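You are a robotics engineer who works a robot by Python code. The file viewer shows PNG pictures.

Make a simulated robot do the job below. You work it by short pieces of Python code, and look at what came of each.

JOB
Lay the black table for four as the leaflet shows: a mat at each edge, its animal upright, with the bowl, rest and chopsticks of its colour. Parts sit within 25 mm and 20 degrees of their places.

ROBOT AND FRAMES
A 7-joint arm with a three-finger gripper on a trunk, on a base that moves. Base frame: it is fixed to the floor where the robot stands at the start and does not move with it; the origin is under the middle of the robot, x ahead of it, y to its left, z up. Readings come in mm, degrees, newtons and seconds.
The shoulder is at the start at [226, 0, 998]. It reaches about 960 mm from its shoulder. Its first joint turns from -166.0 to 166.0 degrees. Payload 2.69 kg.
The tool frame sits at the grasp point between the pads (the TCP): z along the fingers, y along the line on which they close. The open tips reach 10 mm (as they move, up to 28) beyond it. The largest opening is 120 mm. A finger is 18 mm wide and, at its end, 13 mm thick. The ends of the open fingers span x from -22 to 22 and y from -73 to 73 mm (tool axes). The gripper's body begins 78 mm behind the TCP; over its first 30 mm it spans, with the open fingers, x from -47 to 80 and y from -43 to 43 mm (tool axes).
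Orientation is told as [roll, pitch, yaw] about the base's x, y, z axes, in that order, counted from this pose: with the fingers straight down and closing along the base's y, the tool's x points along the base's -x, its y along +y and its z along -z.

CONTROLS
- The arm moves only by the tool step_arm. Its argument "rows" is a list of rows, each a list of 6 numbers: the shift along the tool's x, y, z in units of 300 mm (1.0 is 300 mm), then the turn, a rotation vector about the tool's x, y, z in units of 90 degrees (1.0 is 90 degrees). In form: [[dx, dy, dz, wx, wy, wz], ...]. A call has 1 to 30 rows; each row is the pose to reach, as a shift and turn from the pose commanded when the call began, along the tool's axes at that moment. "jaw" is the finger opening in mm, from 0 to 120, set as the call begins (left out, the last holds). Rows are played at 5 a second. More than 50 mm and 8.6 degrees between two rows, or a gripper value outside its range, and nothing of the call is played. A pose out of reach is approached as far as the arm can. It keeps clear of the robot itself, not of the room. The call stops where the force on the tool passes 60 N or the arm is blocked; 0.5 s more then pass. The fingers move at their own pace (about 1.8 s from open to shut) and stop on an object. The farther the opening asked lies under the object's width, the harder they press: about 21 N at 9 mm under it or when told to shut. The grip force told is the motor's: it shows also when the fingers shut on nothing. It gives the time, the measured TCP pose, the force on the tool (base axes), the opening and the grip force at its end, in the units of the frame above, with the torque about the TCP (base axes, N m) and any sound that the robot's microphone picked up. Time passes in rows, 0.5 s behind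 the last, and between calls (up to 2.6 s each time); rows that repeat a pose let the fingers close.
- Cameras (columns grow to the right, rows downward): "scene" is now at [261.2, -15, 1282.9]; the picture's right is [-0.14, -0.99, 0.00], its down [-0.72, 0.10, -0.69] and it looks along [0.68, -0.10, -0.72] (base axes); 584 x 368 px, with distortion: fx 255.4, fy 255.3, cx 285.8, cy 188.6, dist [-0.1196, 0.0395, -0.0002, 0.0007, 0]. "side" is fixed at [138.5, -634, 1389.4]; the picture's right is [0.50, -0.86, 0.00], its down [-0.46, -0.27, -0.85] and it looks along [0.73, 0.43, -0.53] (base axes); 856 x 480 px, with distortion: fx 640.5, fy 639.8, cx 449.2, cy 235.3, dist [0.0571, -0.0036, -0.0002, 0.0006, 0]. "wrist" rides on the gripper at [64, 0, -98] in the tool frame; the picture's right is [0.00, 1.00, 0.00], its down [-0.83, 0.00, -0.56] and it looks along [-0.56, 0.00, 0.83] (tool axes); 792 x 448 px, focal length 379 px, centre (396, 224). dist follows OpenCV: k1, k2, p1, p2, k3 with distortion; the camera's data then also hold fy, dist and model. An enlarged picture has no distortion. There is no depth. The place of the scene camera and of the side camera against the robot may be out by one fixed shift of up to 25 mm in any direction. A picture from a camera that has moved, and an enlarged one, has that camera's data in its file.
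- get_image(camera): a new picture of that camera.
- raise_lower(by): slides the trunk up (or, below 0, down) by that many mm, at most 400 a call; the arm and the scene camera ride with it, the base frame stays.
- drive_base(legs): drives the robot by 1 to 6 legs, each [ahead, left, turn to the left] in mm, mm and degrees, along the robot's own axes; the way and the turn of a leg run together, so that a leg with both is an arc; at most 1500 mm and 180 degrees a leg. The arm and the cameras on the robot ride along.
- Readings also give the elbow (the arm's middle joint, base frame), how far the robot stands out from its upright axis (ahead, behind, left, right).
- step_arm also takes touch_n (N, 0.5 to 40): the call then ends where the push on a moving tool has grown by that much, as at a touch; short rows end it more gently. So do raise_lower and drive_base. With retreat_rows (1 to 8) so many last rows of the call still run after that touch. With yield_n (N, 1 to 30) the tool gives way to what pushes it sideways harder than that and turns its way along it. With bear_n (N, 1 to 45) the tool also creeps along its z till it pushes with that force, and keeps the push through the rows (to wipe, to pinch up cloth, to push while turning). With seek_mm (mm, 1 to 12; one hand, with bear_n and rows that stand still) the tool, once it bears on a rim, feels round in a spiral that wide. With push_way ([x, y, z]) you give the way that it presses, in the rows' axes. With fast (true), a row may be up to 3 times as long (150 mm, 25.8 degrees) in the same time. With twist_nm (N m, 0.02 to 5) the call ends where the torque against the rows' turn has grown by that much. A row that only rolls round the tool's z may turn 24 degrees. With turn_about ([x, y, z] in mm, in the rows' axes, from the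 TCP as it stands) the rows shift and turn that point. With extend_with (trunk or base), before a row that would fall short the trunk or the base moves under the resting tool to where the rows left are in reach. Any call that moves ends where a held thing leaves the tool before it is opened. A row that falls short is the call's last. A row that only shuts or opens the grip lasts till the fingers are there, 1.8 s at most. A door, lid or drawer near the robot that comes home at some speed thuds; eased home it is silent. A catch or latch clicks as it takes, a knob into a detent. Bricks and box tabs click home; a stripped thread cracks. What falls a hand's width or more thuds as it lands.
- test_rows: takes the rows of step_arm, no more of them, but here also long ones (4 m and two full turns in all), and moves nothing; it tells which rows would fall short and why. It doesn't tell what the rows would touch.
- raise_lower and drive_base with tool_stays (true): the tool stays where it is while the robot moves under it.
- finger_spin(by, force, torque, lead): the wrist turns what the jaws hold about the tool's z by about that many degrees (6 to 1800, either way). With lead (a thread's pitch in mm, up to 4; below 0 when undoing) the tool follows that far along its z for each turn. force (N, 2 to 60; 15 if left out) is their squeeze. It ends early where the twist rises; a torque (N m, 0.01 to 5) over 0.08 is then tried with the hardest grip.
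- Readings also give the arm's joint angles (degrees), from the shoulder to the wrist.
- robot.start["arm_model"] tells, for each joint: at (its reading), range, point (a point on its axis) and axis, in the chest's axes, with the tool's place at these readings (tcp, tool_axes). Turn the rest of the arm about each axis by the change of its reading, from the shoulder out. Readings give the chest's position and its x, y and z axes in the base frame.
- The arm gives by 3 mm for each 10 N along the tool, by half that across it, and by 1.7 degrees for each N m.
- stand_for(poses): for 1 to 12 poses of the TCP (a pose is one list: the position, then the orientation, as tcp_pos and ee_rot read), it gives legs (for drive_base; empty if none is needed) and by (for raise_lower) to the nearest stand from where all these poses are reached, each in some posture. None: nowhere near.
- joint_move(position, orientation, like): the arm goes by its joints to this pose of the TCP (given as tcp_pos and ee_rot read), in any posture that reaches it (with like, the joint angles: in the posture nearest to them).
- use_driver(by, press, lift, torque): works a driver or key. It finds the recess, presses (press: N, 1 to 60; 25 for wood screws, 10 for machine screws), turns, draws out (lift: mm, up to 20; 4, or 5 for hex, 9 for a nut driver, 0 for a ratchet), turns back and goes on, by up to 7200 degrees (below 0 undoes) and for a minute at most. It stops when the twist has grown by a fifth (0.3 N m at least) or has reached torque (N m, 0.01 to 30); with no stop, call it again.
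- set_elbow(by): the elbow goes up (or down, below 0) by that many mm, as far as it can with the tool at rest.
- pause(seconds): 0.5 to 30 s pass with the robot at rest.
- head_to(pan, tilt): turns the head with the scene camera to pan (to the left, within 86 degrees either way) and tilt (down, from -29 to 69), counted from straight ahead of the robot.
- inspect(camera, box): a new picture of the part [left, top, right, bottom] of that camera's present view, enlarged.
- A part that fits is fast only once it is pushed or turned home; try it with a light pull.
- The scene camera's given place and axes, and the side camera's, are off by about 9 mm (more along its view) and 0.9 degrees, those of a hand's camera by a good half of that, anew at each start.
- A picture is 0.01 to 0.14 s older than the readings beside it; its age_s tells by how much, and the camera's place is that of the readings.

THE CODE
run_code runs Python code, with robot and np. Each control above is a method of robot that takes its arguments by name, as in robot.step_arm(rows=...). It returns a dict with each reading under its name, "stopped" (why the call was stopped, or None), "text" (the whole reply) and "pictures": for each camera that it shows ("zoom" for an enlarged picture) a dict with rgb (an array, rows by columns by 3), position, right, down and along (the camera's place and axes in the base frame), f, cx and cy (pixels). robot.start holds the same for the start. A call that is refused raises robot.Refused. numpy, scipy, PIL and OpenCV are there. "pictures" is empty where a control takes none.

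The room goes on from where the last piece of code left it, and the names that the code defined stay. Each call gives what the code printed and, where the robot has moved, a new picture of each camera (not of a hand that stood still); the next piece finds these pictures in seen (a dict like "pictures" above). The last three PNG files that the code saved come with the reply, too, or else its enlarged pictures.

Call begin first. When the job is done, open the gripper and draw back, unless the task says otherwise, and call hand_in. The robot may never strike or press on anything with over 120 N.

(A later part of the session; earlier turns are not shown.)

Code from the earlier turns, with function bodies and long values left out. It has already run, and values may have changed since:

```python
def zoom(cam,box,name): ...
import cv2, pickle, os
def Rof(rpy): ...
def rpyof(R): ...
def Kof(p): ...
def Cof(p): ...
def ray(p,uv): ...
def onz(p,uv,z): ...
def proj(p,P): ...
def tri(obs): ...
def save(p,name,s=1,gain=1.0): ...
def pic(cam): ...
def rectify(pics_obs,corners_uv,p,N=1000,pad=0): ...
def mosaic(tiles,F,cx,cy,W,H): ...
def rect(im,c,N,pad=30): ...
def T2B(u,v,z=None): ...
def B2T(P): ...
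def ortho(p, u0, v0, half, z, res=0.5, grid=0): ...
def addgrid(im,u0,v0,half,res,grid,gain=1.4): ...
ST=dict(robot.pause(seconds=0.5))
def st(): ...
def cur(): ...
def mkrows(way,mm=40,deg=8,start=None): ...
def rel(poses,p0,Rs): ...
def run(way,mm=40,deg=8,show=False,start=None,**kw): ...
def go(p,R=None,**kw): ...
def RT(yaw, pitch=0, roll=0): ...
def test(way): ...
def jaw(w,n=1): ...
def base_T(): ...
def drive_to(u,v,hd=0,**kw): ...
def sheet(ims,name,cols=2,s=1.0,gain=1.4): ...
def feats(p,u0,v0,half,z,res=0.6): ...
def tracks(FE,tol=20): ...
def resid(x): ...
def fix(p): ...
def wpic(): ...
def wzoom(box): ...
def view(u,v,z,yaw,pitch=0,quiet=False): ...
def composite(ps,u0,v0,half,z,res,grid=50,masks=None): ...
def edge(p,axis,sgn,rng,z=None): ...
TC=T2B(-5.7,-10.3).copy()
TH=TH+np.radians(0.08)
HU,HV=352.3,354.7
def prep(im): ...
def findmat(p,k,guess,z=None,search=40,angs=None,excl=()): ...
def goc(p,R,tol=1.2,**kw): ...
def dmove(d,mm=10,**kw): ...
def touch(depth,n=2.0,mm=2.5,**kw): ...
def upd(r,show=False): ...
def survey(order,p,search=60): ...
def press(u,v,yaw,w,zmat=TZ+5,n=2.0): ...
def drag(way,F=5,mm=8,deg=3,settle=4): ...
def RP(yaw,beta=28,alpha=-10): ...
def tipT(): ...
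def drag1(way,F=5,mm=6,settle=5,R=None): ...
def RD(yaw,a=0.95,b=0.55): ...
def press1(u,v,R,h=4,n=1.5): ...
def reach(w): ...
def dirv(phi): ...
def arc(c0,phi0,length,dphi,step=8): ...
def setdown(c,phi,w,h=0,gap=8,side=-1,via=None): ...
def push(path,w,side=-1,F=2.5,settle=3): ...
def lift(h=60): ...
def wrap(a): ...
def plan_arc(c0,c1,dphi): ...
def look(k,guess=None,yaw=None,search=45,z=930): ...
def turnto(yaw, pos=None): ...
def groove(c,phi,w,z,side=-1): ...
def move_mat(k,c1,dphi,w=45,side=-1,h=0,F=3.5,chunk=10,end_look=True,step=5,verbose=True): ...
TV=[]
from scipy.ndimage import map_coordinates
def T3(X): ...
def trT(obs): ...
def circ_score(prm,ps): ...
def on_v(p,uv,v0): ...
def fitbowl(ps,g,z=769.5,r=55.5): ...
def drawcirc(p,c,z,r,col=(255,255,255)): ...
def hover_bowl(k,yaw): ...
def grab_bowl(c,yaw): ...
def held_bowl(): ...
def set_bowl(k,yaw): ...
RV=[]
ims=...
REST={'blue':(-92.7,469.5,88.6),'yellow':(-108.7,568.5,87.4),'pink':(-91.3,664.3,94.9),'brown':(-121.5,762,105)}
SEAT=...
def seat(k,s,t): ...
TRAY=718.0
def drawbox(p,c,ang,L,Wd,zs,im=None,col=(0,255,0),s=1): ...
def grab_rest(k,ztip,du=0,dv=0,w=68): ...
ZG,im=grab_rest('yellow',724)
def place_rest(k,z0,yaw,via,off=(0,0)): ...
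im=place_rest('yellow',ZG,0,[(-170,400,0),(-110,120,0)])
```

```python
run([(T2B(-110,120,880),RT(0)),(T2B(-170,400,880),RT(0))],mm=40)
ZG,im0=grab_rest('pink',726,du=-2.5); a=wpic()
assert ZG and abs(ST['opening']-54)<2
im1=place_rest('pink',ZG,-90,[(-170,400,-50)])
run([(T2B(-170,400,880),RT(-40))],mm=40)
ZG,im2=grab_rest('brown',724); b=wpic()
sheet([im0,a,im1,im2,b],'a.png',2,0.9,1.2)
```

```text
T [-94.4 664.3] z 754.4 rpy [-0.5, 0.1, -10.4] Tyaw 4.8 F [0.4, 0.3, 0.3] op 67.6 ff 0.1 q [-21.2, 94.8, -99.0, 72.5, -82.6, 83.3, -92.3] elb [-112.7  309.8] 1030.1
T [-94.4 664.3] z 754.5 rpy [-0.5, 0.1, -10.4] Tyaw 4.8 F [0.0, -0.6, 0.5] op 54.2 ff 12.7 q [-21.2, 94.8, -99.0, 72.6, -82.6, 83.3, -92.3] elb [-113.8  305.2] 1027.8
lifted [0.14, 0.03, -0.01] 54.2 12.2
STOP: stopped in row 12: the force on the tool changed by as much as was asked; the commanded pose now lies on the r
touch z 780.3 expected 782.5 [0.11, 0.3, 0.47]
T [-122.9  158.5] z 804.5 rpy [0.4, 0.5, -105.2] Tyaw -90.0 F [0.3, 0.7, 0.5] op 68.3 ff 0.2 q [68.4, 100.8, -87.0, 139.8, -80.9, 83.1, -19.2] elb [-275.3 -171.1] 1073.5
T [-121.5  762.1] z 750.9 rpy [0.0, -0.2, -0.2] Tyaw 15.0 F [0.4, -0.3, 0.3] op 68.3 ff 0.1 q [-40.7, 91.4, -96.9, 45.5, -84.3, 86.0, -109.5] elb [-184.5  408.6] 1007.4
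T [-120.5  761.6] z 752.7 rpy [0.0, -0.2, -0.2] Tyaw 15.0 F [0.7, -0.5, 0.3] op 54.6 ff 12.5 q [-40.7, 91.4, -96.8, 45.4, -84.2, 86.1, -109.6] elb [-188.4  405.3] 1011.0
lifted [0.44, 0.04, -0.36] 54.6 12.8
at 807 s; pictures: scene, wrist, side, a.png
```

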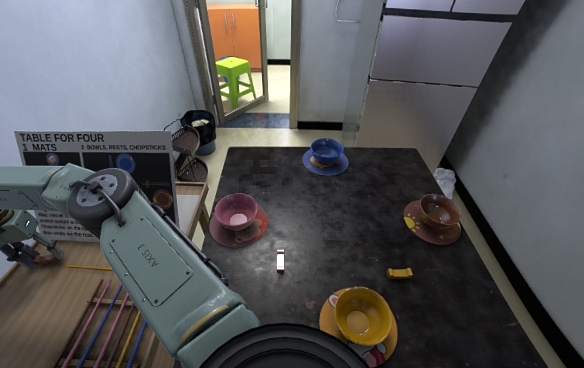

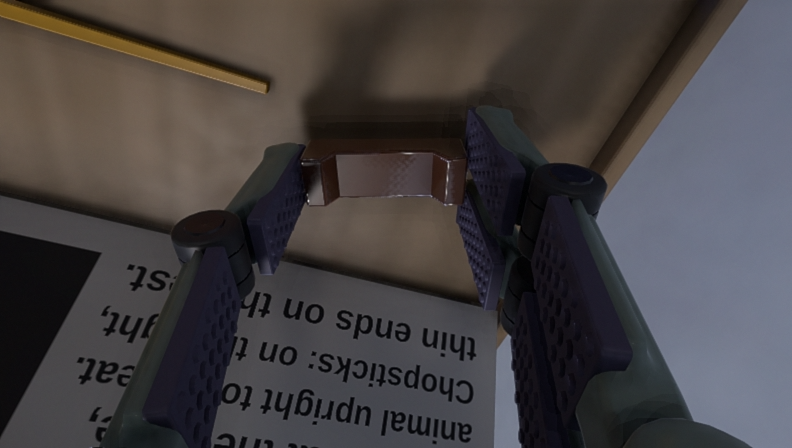

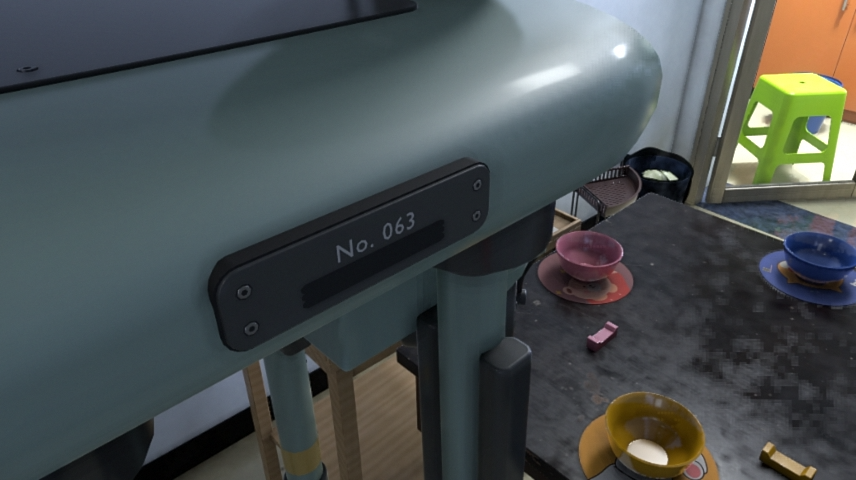

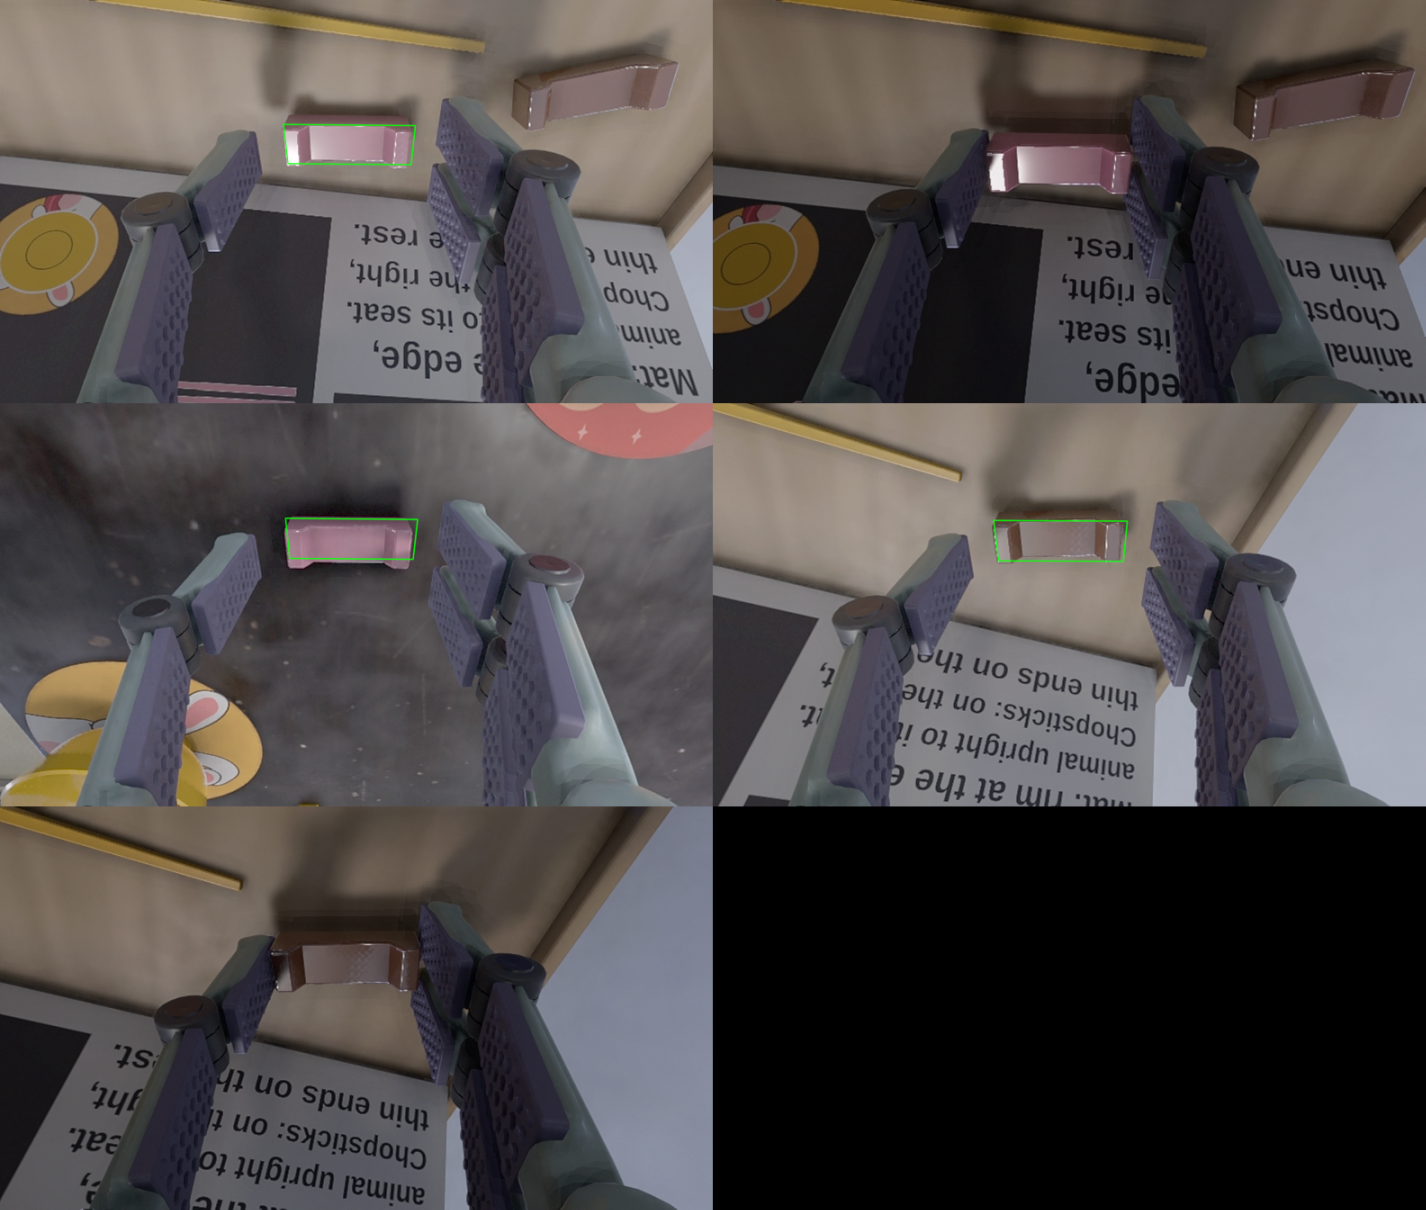

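```python
im1=place_rest('brown',ZG,-90,[(-170,400,-40),(-100,100,-70)])
run([(T2B(-100,100,880),RT(-50)),(T2B(-170,400,880),RT(0))],mm=40)
ZG,im2=grab_rest('blue',730.5,du=-1.5,dv=2.5,w=66); b=wpic()
sheet([im1,im2,b],'a.png',2,0.9,1.2)
```

```text
STOP: stopped in row 12: the force on the tool changed by as much as was asked; the commanded pose now lies on the r
touch z 778.0 expected 780.7 [-0.14, 0.12, 0.03]
 z 778.0 [-0.06, 0.1, -0.3]
 z 778.0 [0.39, -0.31, 0.07]
 z 778.2 [0.37, 0.02, 2.26]
T [ 122.3 -158.6] z 802.2 rpy [0.1, -0.4, -105.2] Tyaw -90.0 F [0.9, 0.8, -0.1] op 68.6 ff 0.1 q [62.3, 93.6, -90.1, 67.8, -86.9, 91.2, -84.6] elb [-239.2 -155.8] 1027.0
T [-94.3 473.2] z 759.0 rpy [-0.2, 0.1, -16.5] Tyaw -1.3 F [0.2, 0.3, -0.7] op 65.6 ff 0.1 q [10.0, 97.1, -96.5, 109.3, -85.3, 81.8, -80.6] elb [-77.5 115.9] 1045.3
T [-94.3 473.3] z 759.1 rpy [-0.2, 0.1, -16.5] Tyaw -1.3 F [0.4, 0.1, -0.5] op 54.1 ff 12.6 q [10.0, 97.1, -96.4, 109.3, -85.4, 81.8, -80.5] elb [-77.5 115.9] 1045.3
lifted [0.14, 0.32, -0.29] 54.1 12.7
at 846 s; pictures: scene, wrist, side, a.png
```

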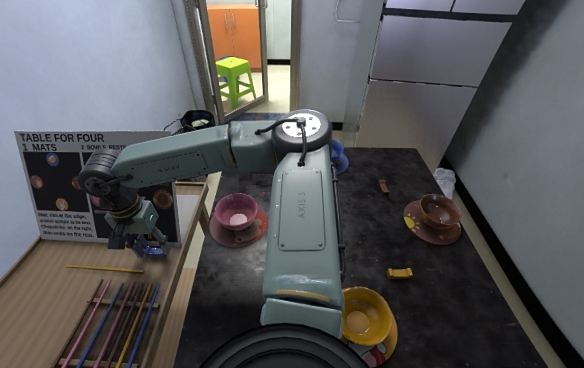

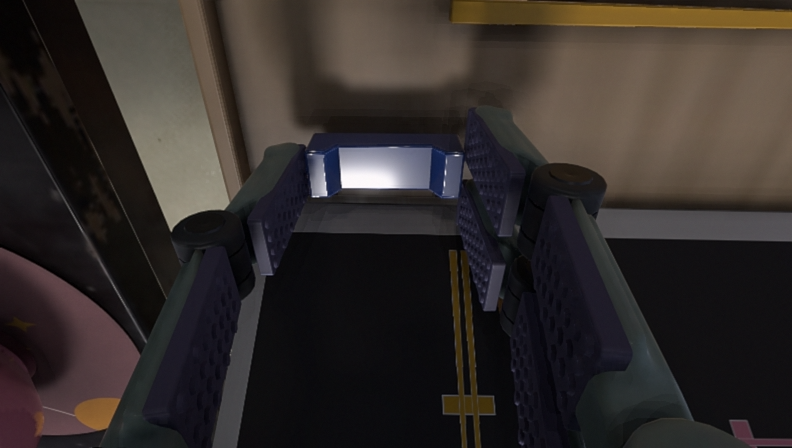

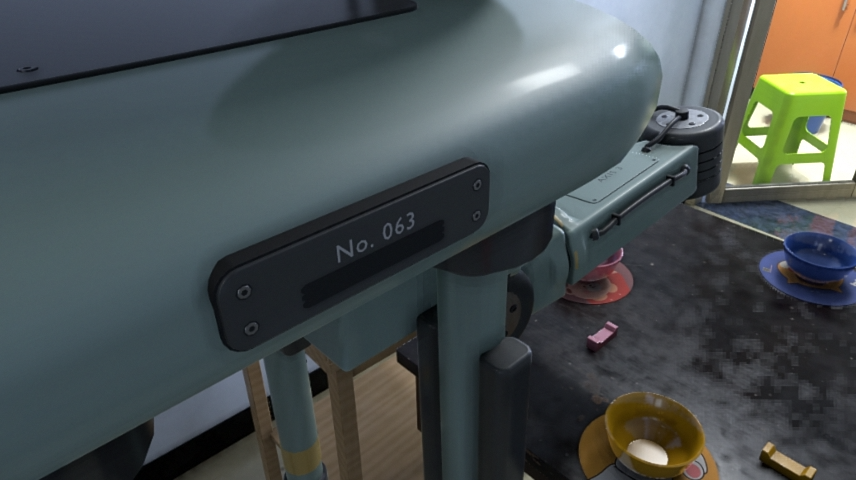

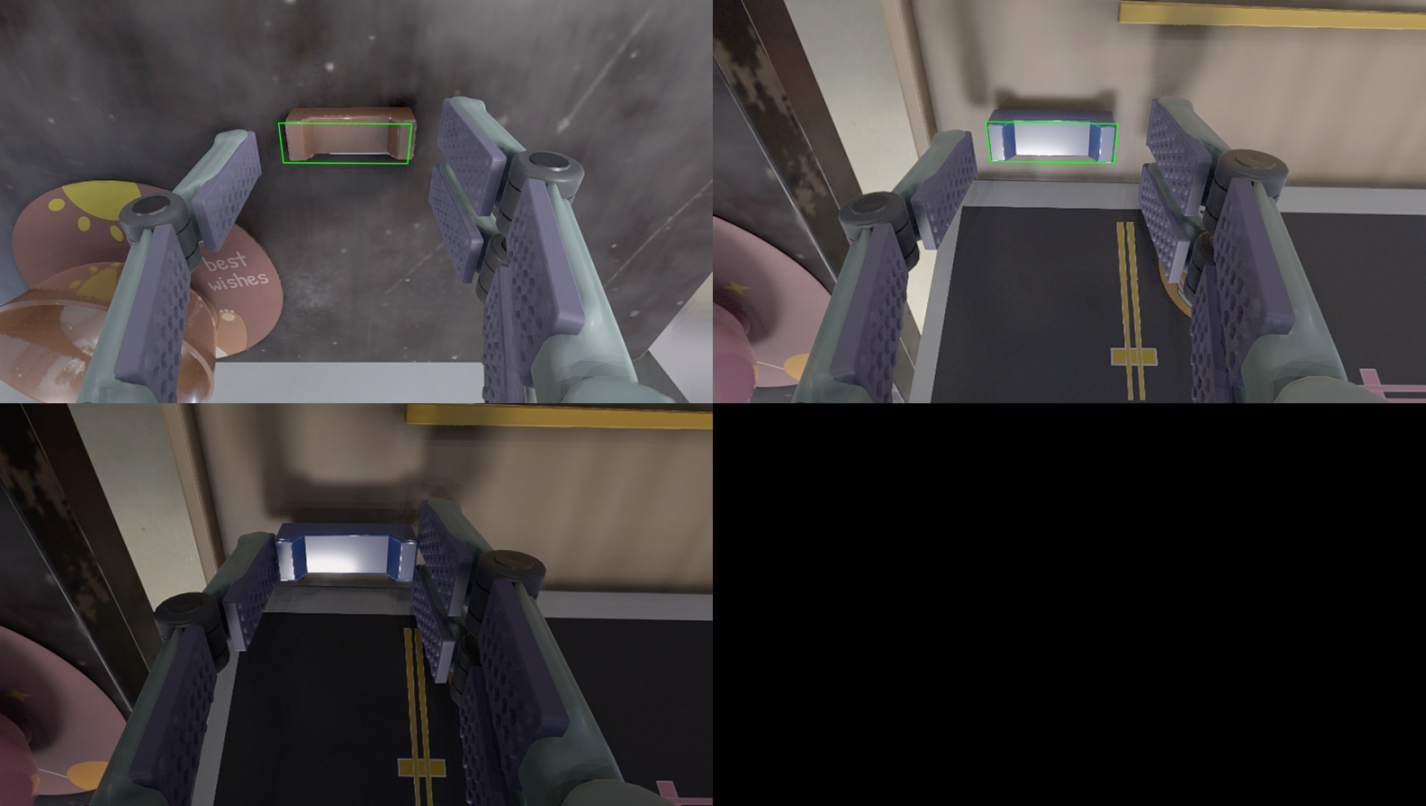

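```python
im1=place_rest('blue',ZG,0,[(-170,330,0),(-100,130,0)],off=(1.5,0))
run([(T2B(-100,130,880),RT(0)),(T2B(-200,400,880),RT(0))],mm=40); jaw(120)
SV=[view(-280,490,880,0,20),view(-280,560,880,0,20),view(-280,500,870,-90,20),view(-200,600,870,-90,15)]
save(im1,'a.png')
print('thick ends',trT([(TV[1],(304,50)),(TV[0],(77,50)),(TV[3],(252,241))]))
sheet([ortho(SV[0],-280,520,130,736,0.3,20),ortho(SV[2],-280,520,130,736,0.3,20)],'b.png',2,1,1)
```

```text
STOP: stopped in row 11: the force on the tool changed by as much as was asked; the commanded pose now lies on the r
touch z 785.8 expected 787.1 [-0.1, 0.06, 0.18]
 z 785.8 [-0.5, 0.05, -0.02]
 z 784.6 [0.84, -0.78, 2.21]
T [156.5 119.1] z 807.3 rpy [0.3, 0.0, -15.1] Tyaw 0.1 F [0.8, 0.3, -1.1] op 68.4 ff 0.0 q [42.6, 93.4, -88.3, 80.5, -86.7, 92.0, -142.7] elb [-151.7  -73.5] 1027.9
T [-279.9  487.3] z 878.4 rpy [0.3, 19.8, -14.7] Tyaw 0.5 F [-0.6, -1.1, 0.1] op 120.2 ff 0.0 q [5.4, 101.3, -81.7, 119.3, -58.1, 83.3, -66.7] elb [-83.7 147.1] 1078.8
T [-281.   559.5] z 877.8 rpy [-0.2, 20.3, -15.4] Tyaw -0.2 F [-0.3, 0.7, 1.0] op 120.2 ff 0.0 q [-5.8, 101.2, -84.4, 106.9, -58.8, 84.1, -67.3] elb [-89.9 216. ] 1076.7
T [-282.7  499.8] z 870.3 rpy [-0.2, 20.1, -105.6] Tyaw -90.4 F [-0.6, -0.1, -0.3] op 120.2 ff 0.0 q [11.3, 108.4, -80.3, 137.8, -83.4, 66.8, 40.0] elb [-93.5 109.9] 1124.9
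T [-202.7  603.2] z 866.5 rpy [0.5, 14.8, -104.7] Tyaw -89.5 F [-0.7, -0.4, -0.3] op 120.2 ff 0.2 q [-3.1, 107.1, -88.5, 110.7, -79.8, 71.9, 23.8] elb [-95.5 197.4] 1112.6
thick ends (array([-393.6,  447.9,  735.9]), [0.9, 0.8, 0.5])
at 878 s; pictures: scene, wrist, side, a.png, b.png
```

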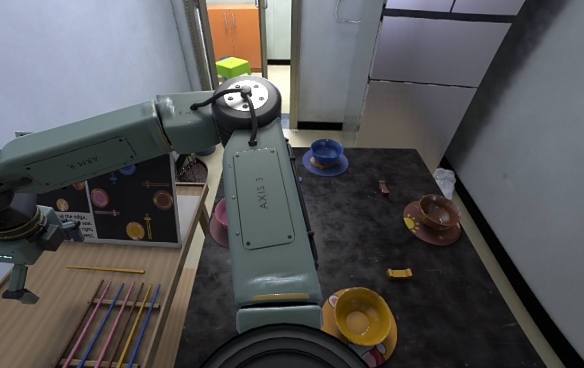

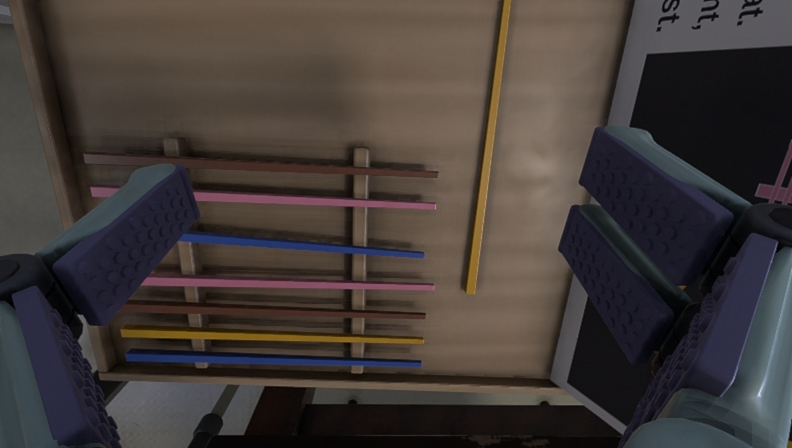

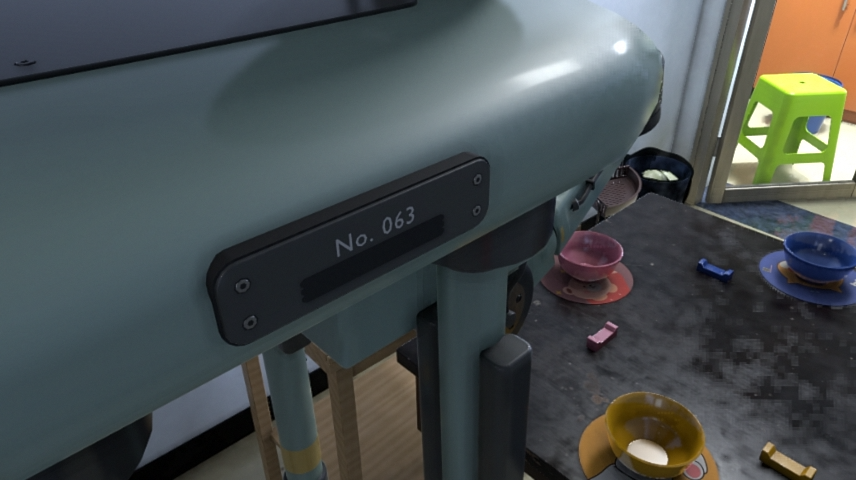

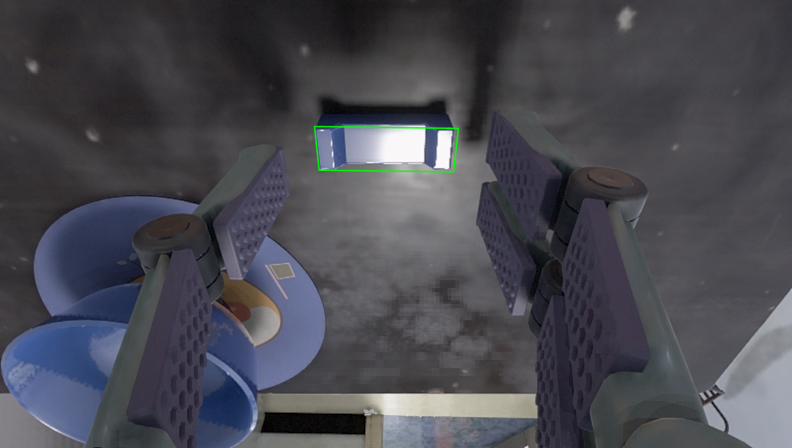

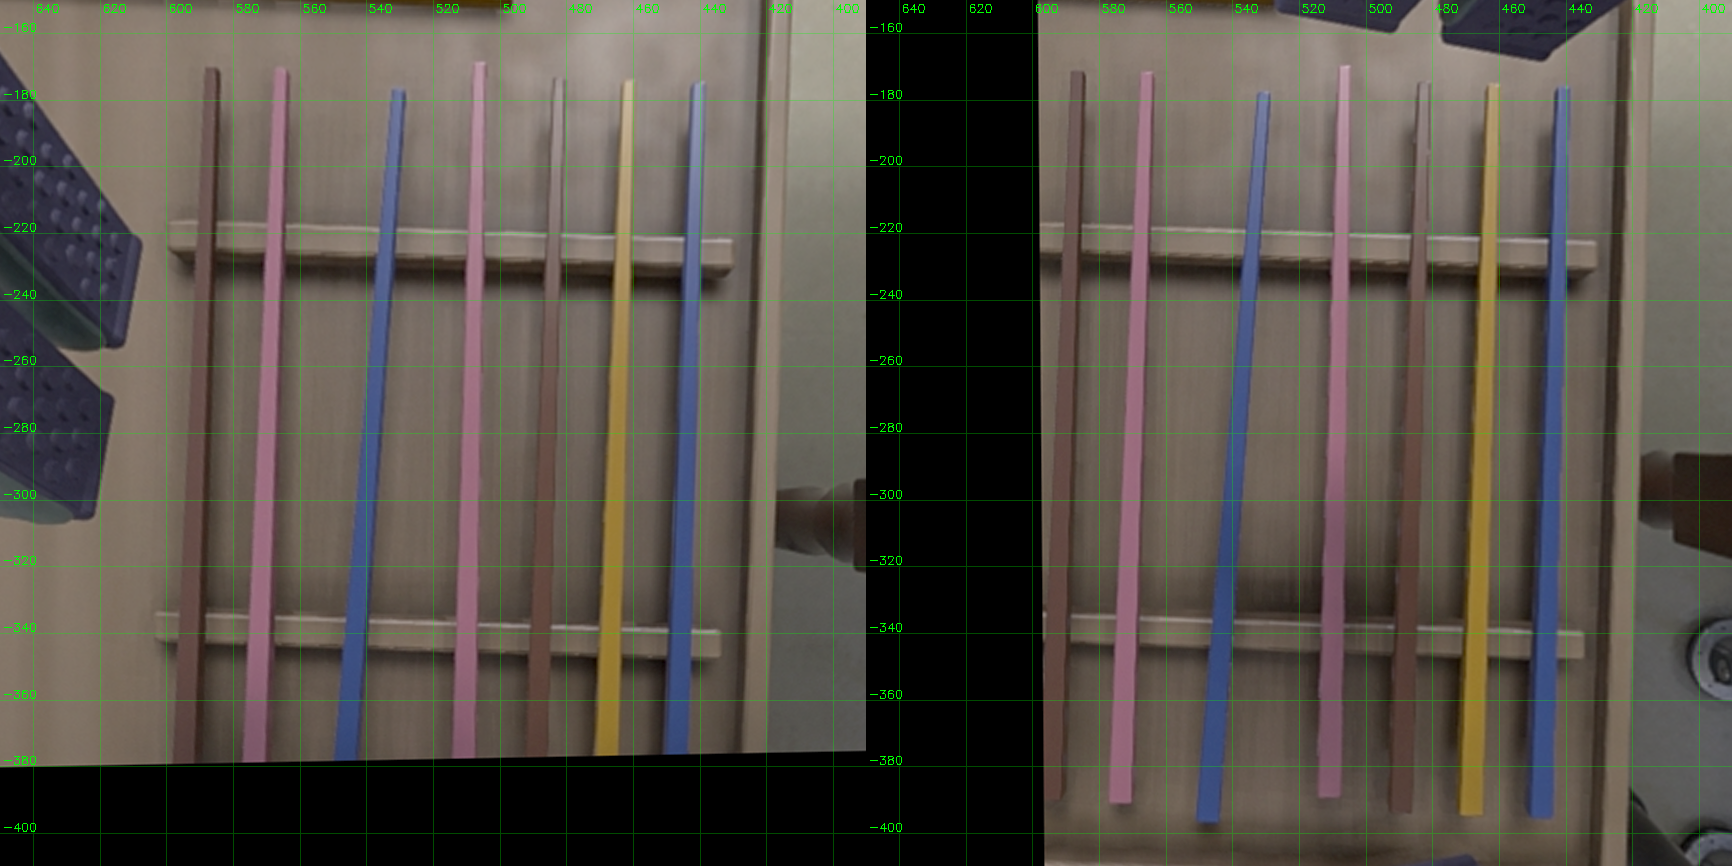

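```python
STK=[('brown',(-171,586.5),(-389.5,594.5)),('pink',(-171,565.7),(-391,574)),('blue',(-177,530.7),(-396.5,547.5)),('pink',(-169.5,506.3),(-389,511.2)),('brown',(-174,482.5),(-393.5,489.5)),('yellow',(-174.5,461.5),(-394.5,468.5)),('blue',(-175.5,440.7),(-395.5,447.5)),('yellow',(-133.5,716),(-140.5,497))]
def wpic():
    r=robot.get_image(camera='wrist')
    if 'tcp_pos' in r: upd(r)
    p=fix(r['pictures']['wrist']); p['tcp']=cur(); return p
def labof(p):
    if 'lab' not in p: p['lab']=cv2.GaussianBlur(cv2.cvtColor((255*(p['rgb']/255.)**0.6).astype(np.uint8),cv2.COLOR_RGB2LAB).astype(np.float32),(0,0),0.8)
    return p['lab']
def T2Bn(UV,z):
    UV=np.asarray(UV,float); c,s=np.cos(TH),np.sin(TH)
    return np.stack([TC[0]+c*UV[...,0]-s*UV[...,1],TC[1]+s*UV[...,0]+c*UV[...,1],np.broadcast_to(z,UV.shape[:-1])],-1)
def fitstick(p,thin,thick,ztop,rng=4.0,srange=(30,215)):
    thin=np.array(thin,float);thick=np.array(thick,float); d=(thin-thick)/np.linalg.norm(thin-thick); n=np.array([-d[1],d[0]])
    s=np.arange(srange[0],srange[1],3.0); o=np.arange(-12,12.01,0.1); wd=6.5-2.7*s/220
    UV=thick+s[:,None,None]*d+o[None,:,None]*n; Z=(ztop[0]+(ztop[1]-ztop[0])*s/220)[:,None]
    uv=proj(p,T2Bn(UV,Z).reshape(-1,3)); L=labof(p)
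    V=np.stack([map_coordinates(L[...,i],[uv[:,1],uv[:,0]],order=1,cval=np.nan) for i in range(3)],1).reshape(len(s),len(o),3)
    G=np.zeros(V.shape[:2]); G[:,4:-4]=np.sqrt(np.nan_to_num(np.linalg.norm((V[:,8:]-V[:,:-8])*[0.5,2,2],axis=2)))
    best=(-1,0,0); ii=np.arange(len(s))
    for a in np.arange(-rng,rng+.01,0.1):
        for b in np.arange(-rng,rng+.01,0.2):
            c=a+b*(s-95)/120; sc=sum(G[ii,np.clip(np.round((c+e*wd/2+12)*10).astype(int),0,len(o)-1)].sum() for e in (-1,1))
            if sc>best[0]: best=(sc,a,b)
    _,a,b=best
    return thick+220*d+(a+b*125/120)*n, thick+(a-b*95/120)*n,(round(a,1),round(b,1))
def drawstick(p,thin,thick,ztop,im=None,col=(0,255,0)):
    im=(255*(p['rgb']/255.)**0.65).astype(np.uint8) if im is None else im
    thin=np.array(thin,float);thick=np.array(thick,float); d=(thin-thick)/np.linalg.norm(thin-thick); n=np.array([-d[1],d[0]])
    for s in np.arange(0,221,10):
        for e in (-1,1):
            q=proj(p,T2Bn(thick+s*d+e*n*(6.5-2.7*s/220)/2,ztop[0]+(ztop[1]-ztop[0])*s/220))
            if 0<=q[0]<im.shape[1] and 0<=q[1]<im.shape[0]: cv2.circle(im,(int(round(q[0])),int(round(q[1]))),1,col,-1)
    return im
SG=95.
def hover_stick(i,flip=False,off=2.0,ztop=(736.3,733.7),zh=772):
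    k,thin,thick=STK[i]; thin=np.array(thin,float); thick=np.array(thick,float)
    def pose(thin,thick,z):
        d=(thin-thick)/np.linalg.norm(thin-thick); ang=np.degrees(np.arctan2(d[1],d[0])); g=thick+SG*d+off*np.array([-d[1],d[0]])
        return T2B(g[0],g[1],z),ang-(180 if flip else 0)
    P,yaw=pose(thin,thick,850); turnto(yaw,P); jaw(50)
    goc(pose(thin,thick,zh)[0],RT(yaw),mm=20)
    for it in range(3):
        upd(robot.pause(seconds=0.5)); p=wpic(); t1,t2,ab=fitstick(p,thin,thick,ztop,3.0)
        P,yaw=pose(t1,t2,zh); e=cur()[1].T@(P-cur()[0]); ey=wrap(yaw-(ST['ee_rot'][2]-np.degrees(TH)))
        print('fit',ab,'tool error',e,'yaw %.1f'%ey); im=drawstick(p,t1,t2,ztop)
        if abs(e[1])<0.45 and abs(ey)<0.8: break
        go(P,RT(yaw))
    return t1,t2,im
t1,t2,im=hover_stick(0); save(im,'a.png',1.5); st()
```

```text
fit (np.float64(1.6), np.float64(0.4)) tool error [-0.   2.8  1.1] yaw 0.2
fit (np.float64(-0.2), np.float64(0.4)) tool error [ 0.  -0.2 -0. ] yaw 0.3
T [-294.5  593. ] z 772.0 rpy [0.1, 0.3, -17.4] Tyaw -2.2 F [-0.4, 0.5, -0.3] op 49.6 ff 0.1 q [-17.8, 97.7, -95.3, 110.4, -84.4, 82.2, -50.8] elb [-104.3  286.2] 1056.1
at 885 s; pictures: scene, wrist, side, a.png
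```

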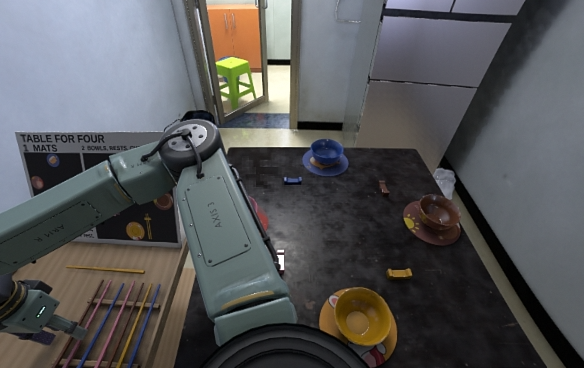

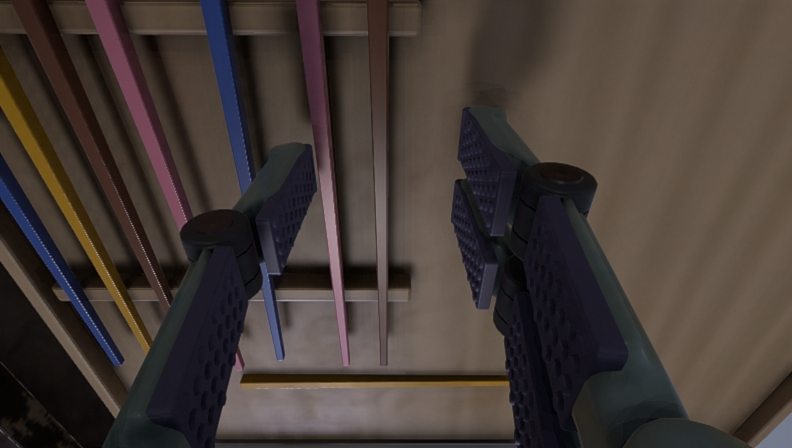

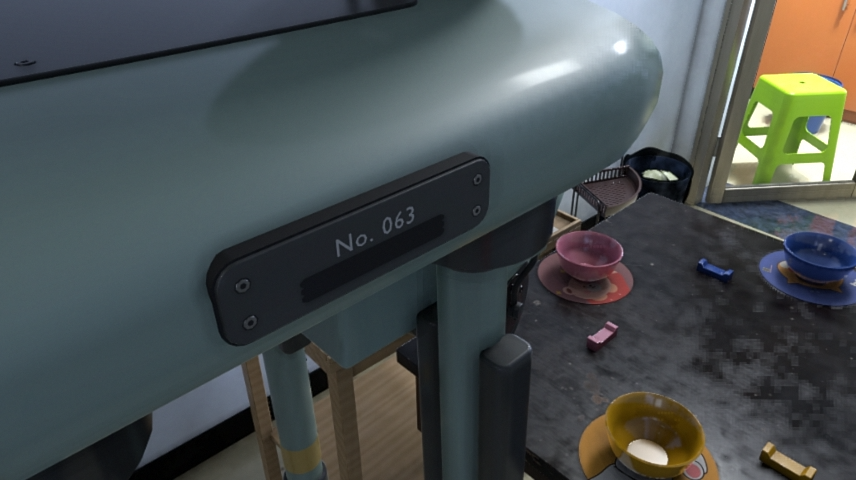

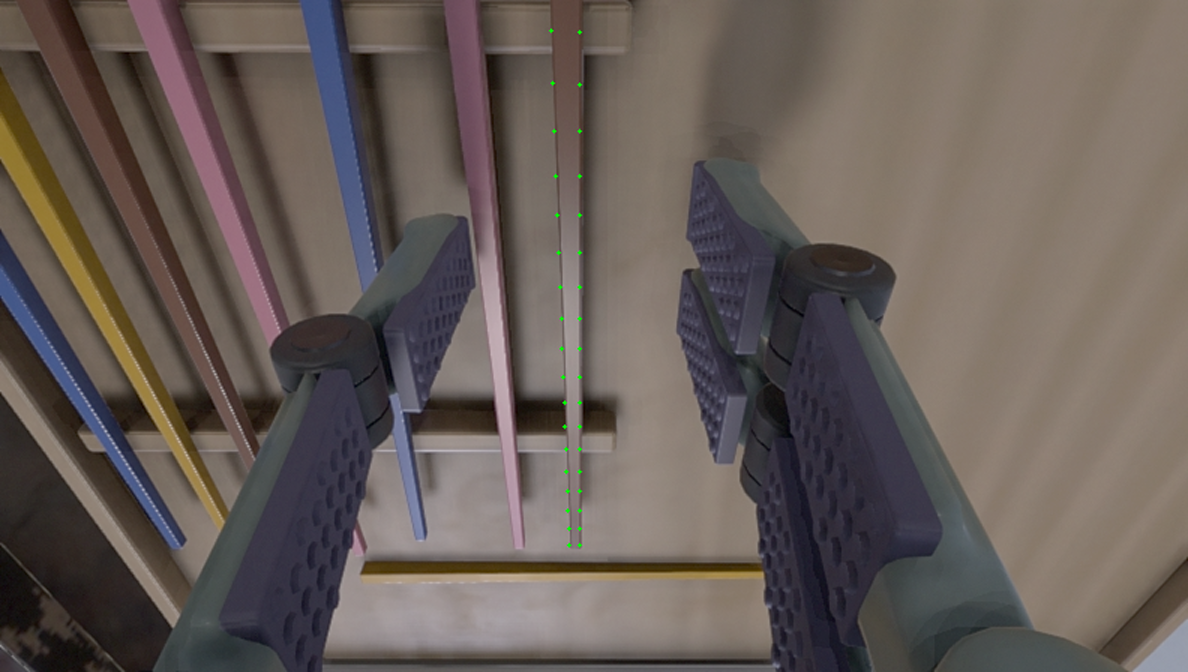

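```python
def descend_stick(z=756.5,w=12):
    jaw(w,3); p,R=cur()
    r=go([p[0],p[1],z],R,mm=1.2,touch_n=2.0); upd(robot.pause(seconds=0.5)); st(); print(ST['mean force'])
    return r
r=descend_stick()
a=wpic(); b=wzoom([280,80,490,240]); sheet([a,b],'a.png',2,1,1.6)
```

```text
T [-294.5  595. ] z 754.6 rpy [0.1, 0.3, -17.4] Tyaw -2.2 F [0.1, -0.4, -0.1] op 11.6 ff 0.1 q [-18.2, 96.5, -97.0, 110.2, -86.1, 81.1, -50.5] elb [-107.   289.1] 1045.2
[0.17, -0.51, -0.27]
at 890 s; pictures: scene, wrist, side, a.png
```

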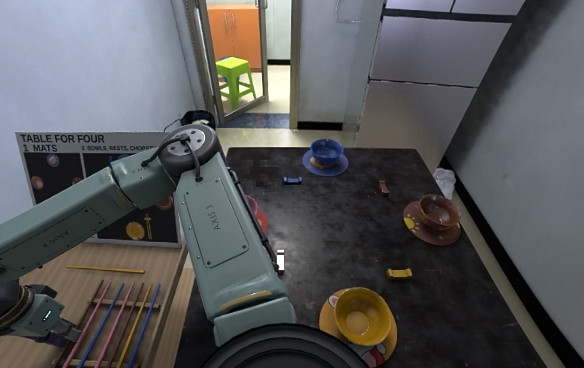

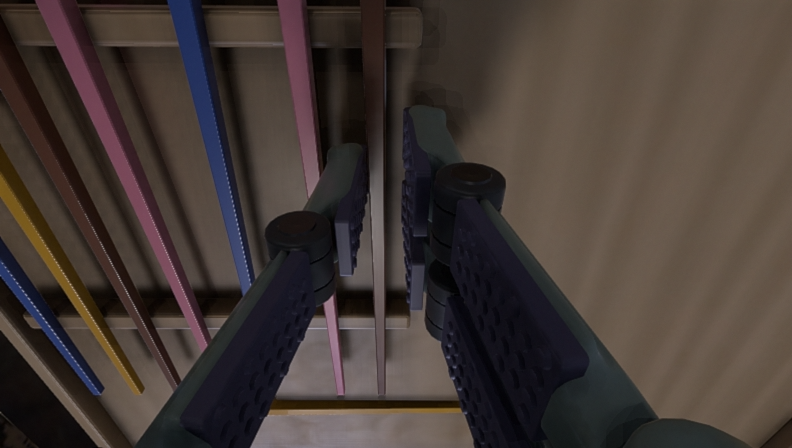

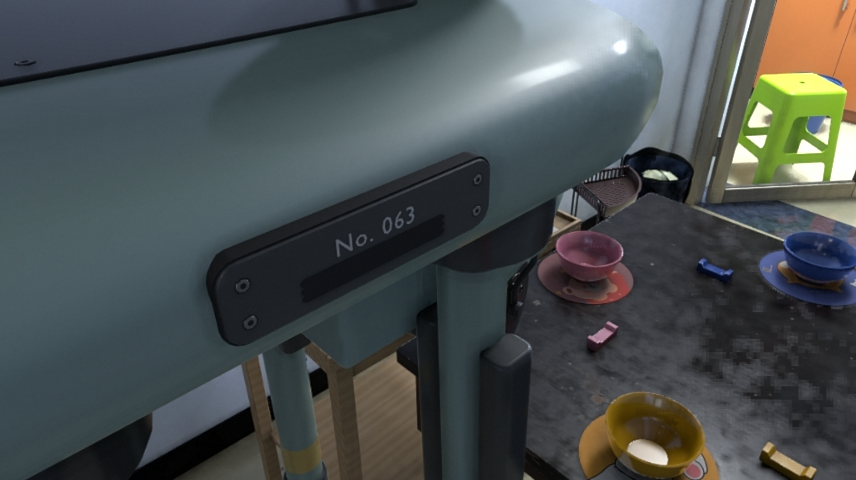

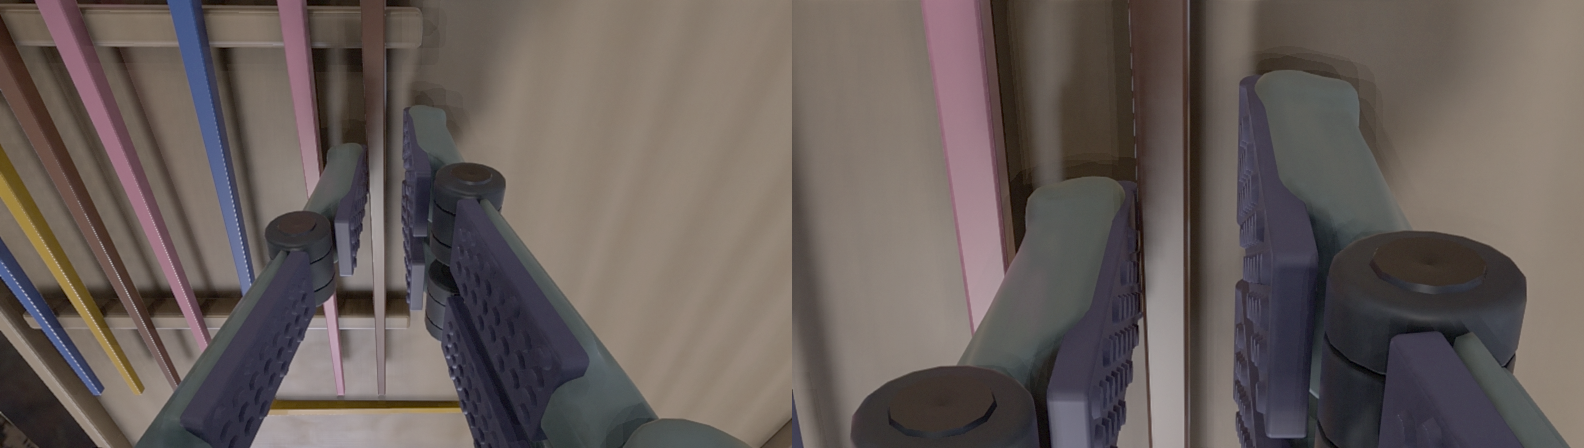

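```python
def close_lift():
    jaw(0,5); z0=np.mean([ST['tcp_pos'][2],upd(robot.pause(seconds=0.5))['tcp_pos'][2]]); a=wpic()
    dmove([0,0,10],mm=2.5); dmove([0,0,25],mm=8); upd(robot.pause(seconds=0.5)); print('op',ST['opening'],ST['finger_force'],'z0',z0); b=wpic()
    return z0,a,b
ZG,a,b=close_lift(); sheet([a,b],'a.png',2,1,1.6)
```

```text
op 6.0 20.0 z0 754.6500000000001
at 895 s; pictures: scene, wrist, side, a.png
```

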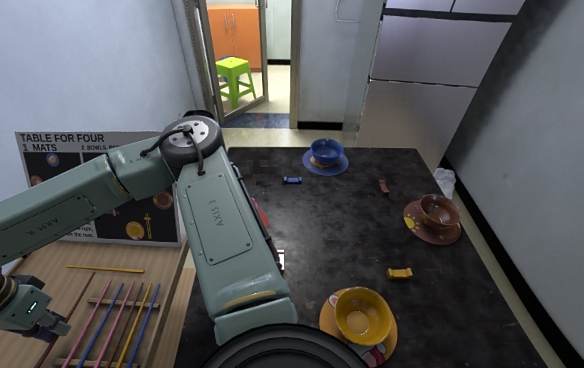

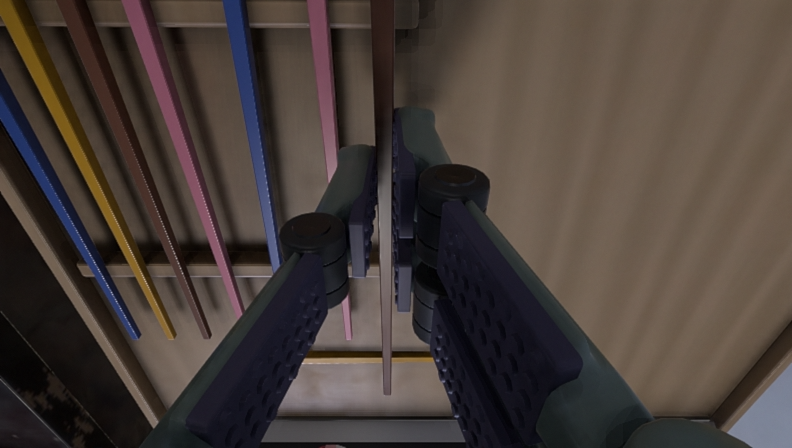

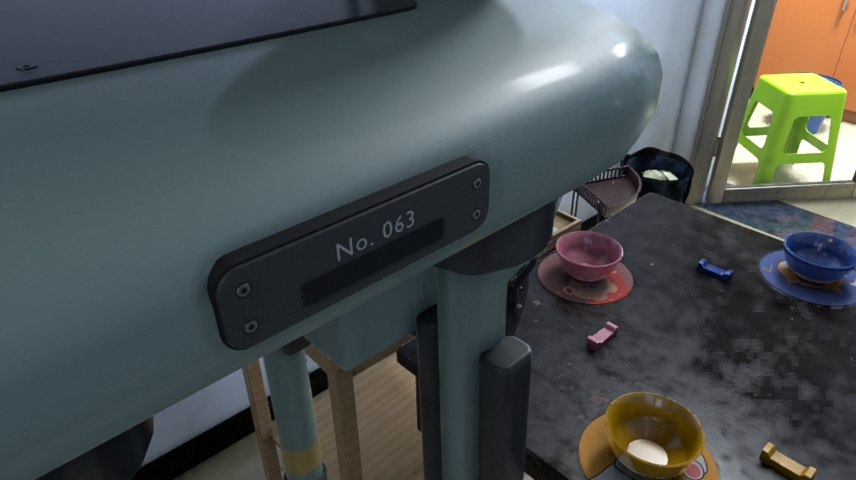

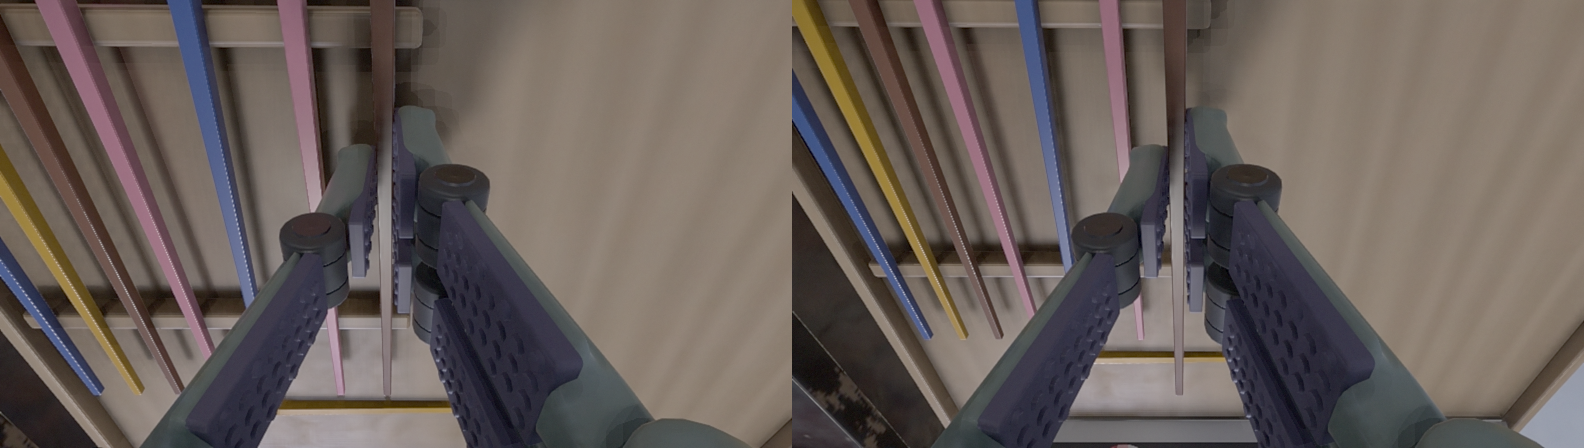

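```python
RPOS={'yellow':np.array([-160.7,-119.5]),'pink':np.array([-122.3,157.3]),'brown':np.array([123,-158.5]),'blue':np.array([157.2,120.3])}
def seat_st(k,P):
    o,a=SEAT[k]; d=np.array(P)-o; return np.array([d@dirv(a),d@dirv(a-90)])
SL=4.1
def stick_pose(k,t,under,dz,flip=False):
    a=SEAT[k][1]; R=RT(a-180,SL) if flip else RT(a,-SL)
    g=seat(k,21+SG,t); return T2B(g[0],g[1],746+SG*np.tan(np.radians(SL))+dz)-R@np.array([0,0,under]),R
def carry_stick(k,t,under,flip=False):
    p,R=cur(); y0=wrap(ST['ee_rot'][2]-np.degrees(TH)+150)-150; y1=wrap(SEAT[k][1]-(180 if flip else 0)+150)-150
    go([p[0],p[1],875],R,mm=25)
    run([(T2B(-190,330,875),RT(y0)),(T2B(-90,120,875),RT(y0))],mm=35)
    P,R1=stick_pose(k,t,under,0,flip); mid=T2B(-20,0,875); n=int(abs(y1-y0)//80)+1; p=cur()[0]
    end=np.r_[P[:2],875]
    run([(p+(mid-p)*i/n,RT(y0+(y1-y0)*i/n)) for i in range(1,n+1)]+[(end,R1)],mm=35,deg=7)
    goc(P+[0,0,22],R1,mm=15,tol=1.0); upd(robot.pause(seconds=0.5)); st()
    return wpic()
def fitrest(p,k,rng=4):
    # horn tops and saddle outline against the picture's edges
    a=SEAT[k][1]; L=labof(p); g=np.sqrt(np.sqrt(sum((cv2.Sobel(L[...,i],cv2.CV_32F,1,0)**2+cv2.Sobel(L[...,i],cv2.CV_32F,0,1)**2)*w for i,w in enumerate((0.3,3,3)))))
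    pts=[(s,t,765.) for t in (-26.7,26.7) for s in np.linspace(-8,8,9)]+[(s,t,757.7) for s in (-8.8,8.8) for t in np.linspace(-15,15,9)]+[(s,t,765.) for s in (-8.8,8.8) for t in (-25,-23,23,25)]
    pts=np.array(pts); best=(-1,)
    for ds in np.arange(-rng,rng+.1,.5):
        for dt in np.arange(-rng,rng+.1,.25):
            UV=RPOS[k]+(pts[:,:1]+ds)*dirv(a)+(pts[:,1:2]+dt)*dirv(a-90)
            uv=proj(p,T2Bn(UV,pts[:,2])); sc=map_coordinates(g,[uv[:,1],uv[:,0]],order=1).sum()
            if sc>best[0]: best=(sc,ds,dt)
    return RPOS[k]+best[1]*dirv(a)+best[2]*dirv(a-90),best[1:]
UND=ZG-730
t0=seat_st('brown',RPOS['brown'])[1]
p=carry_stick('brown',t0-10.5,UND)
c,d=fitrest(p,'brown'); print(c,d)
im=drawbox(p,c,180,54,18,[765]); save(im,'a.png',1.5)
```

```text
T [ 112.6 -239.9] z 799.3 rpy [0.3, -4.1, 74.8] Tyaw 90.0 F [0.1, 0.7, -0.8] op 6.0 ff 20.1 q [60.9, 95.7, -96.6, 50.3, -77.5, 89.7, 78.6] elb [-230.1 -152. ] 1038.9
[ 125.8 -160. ] (np.float64(-1.5), np.float64(2.75))
at 914 s; pictures: scene, wrist, side, a.png
```

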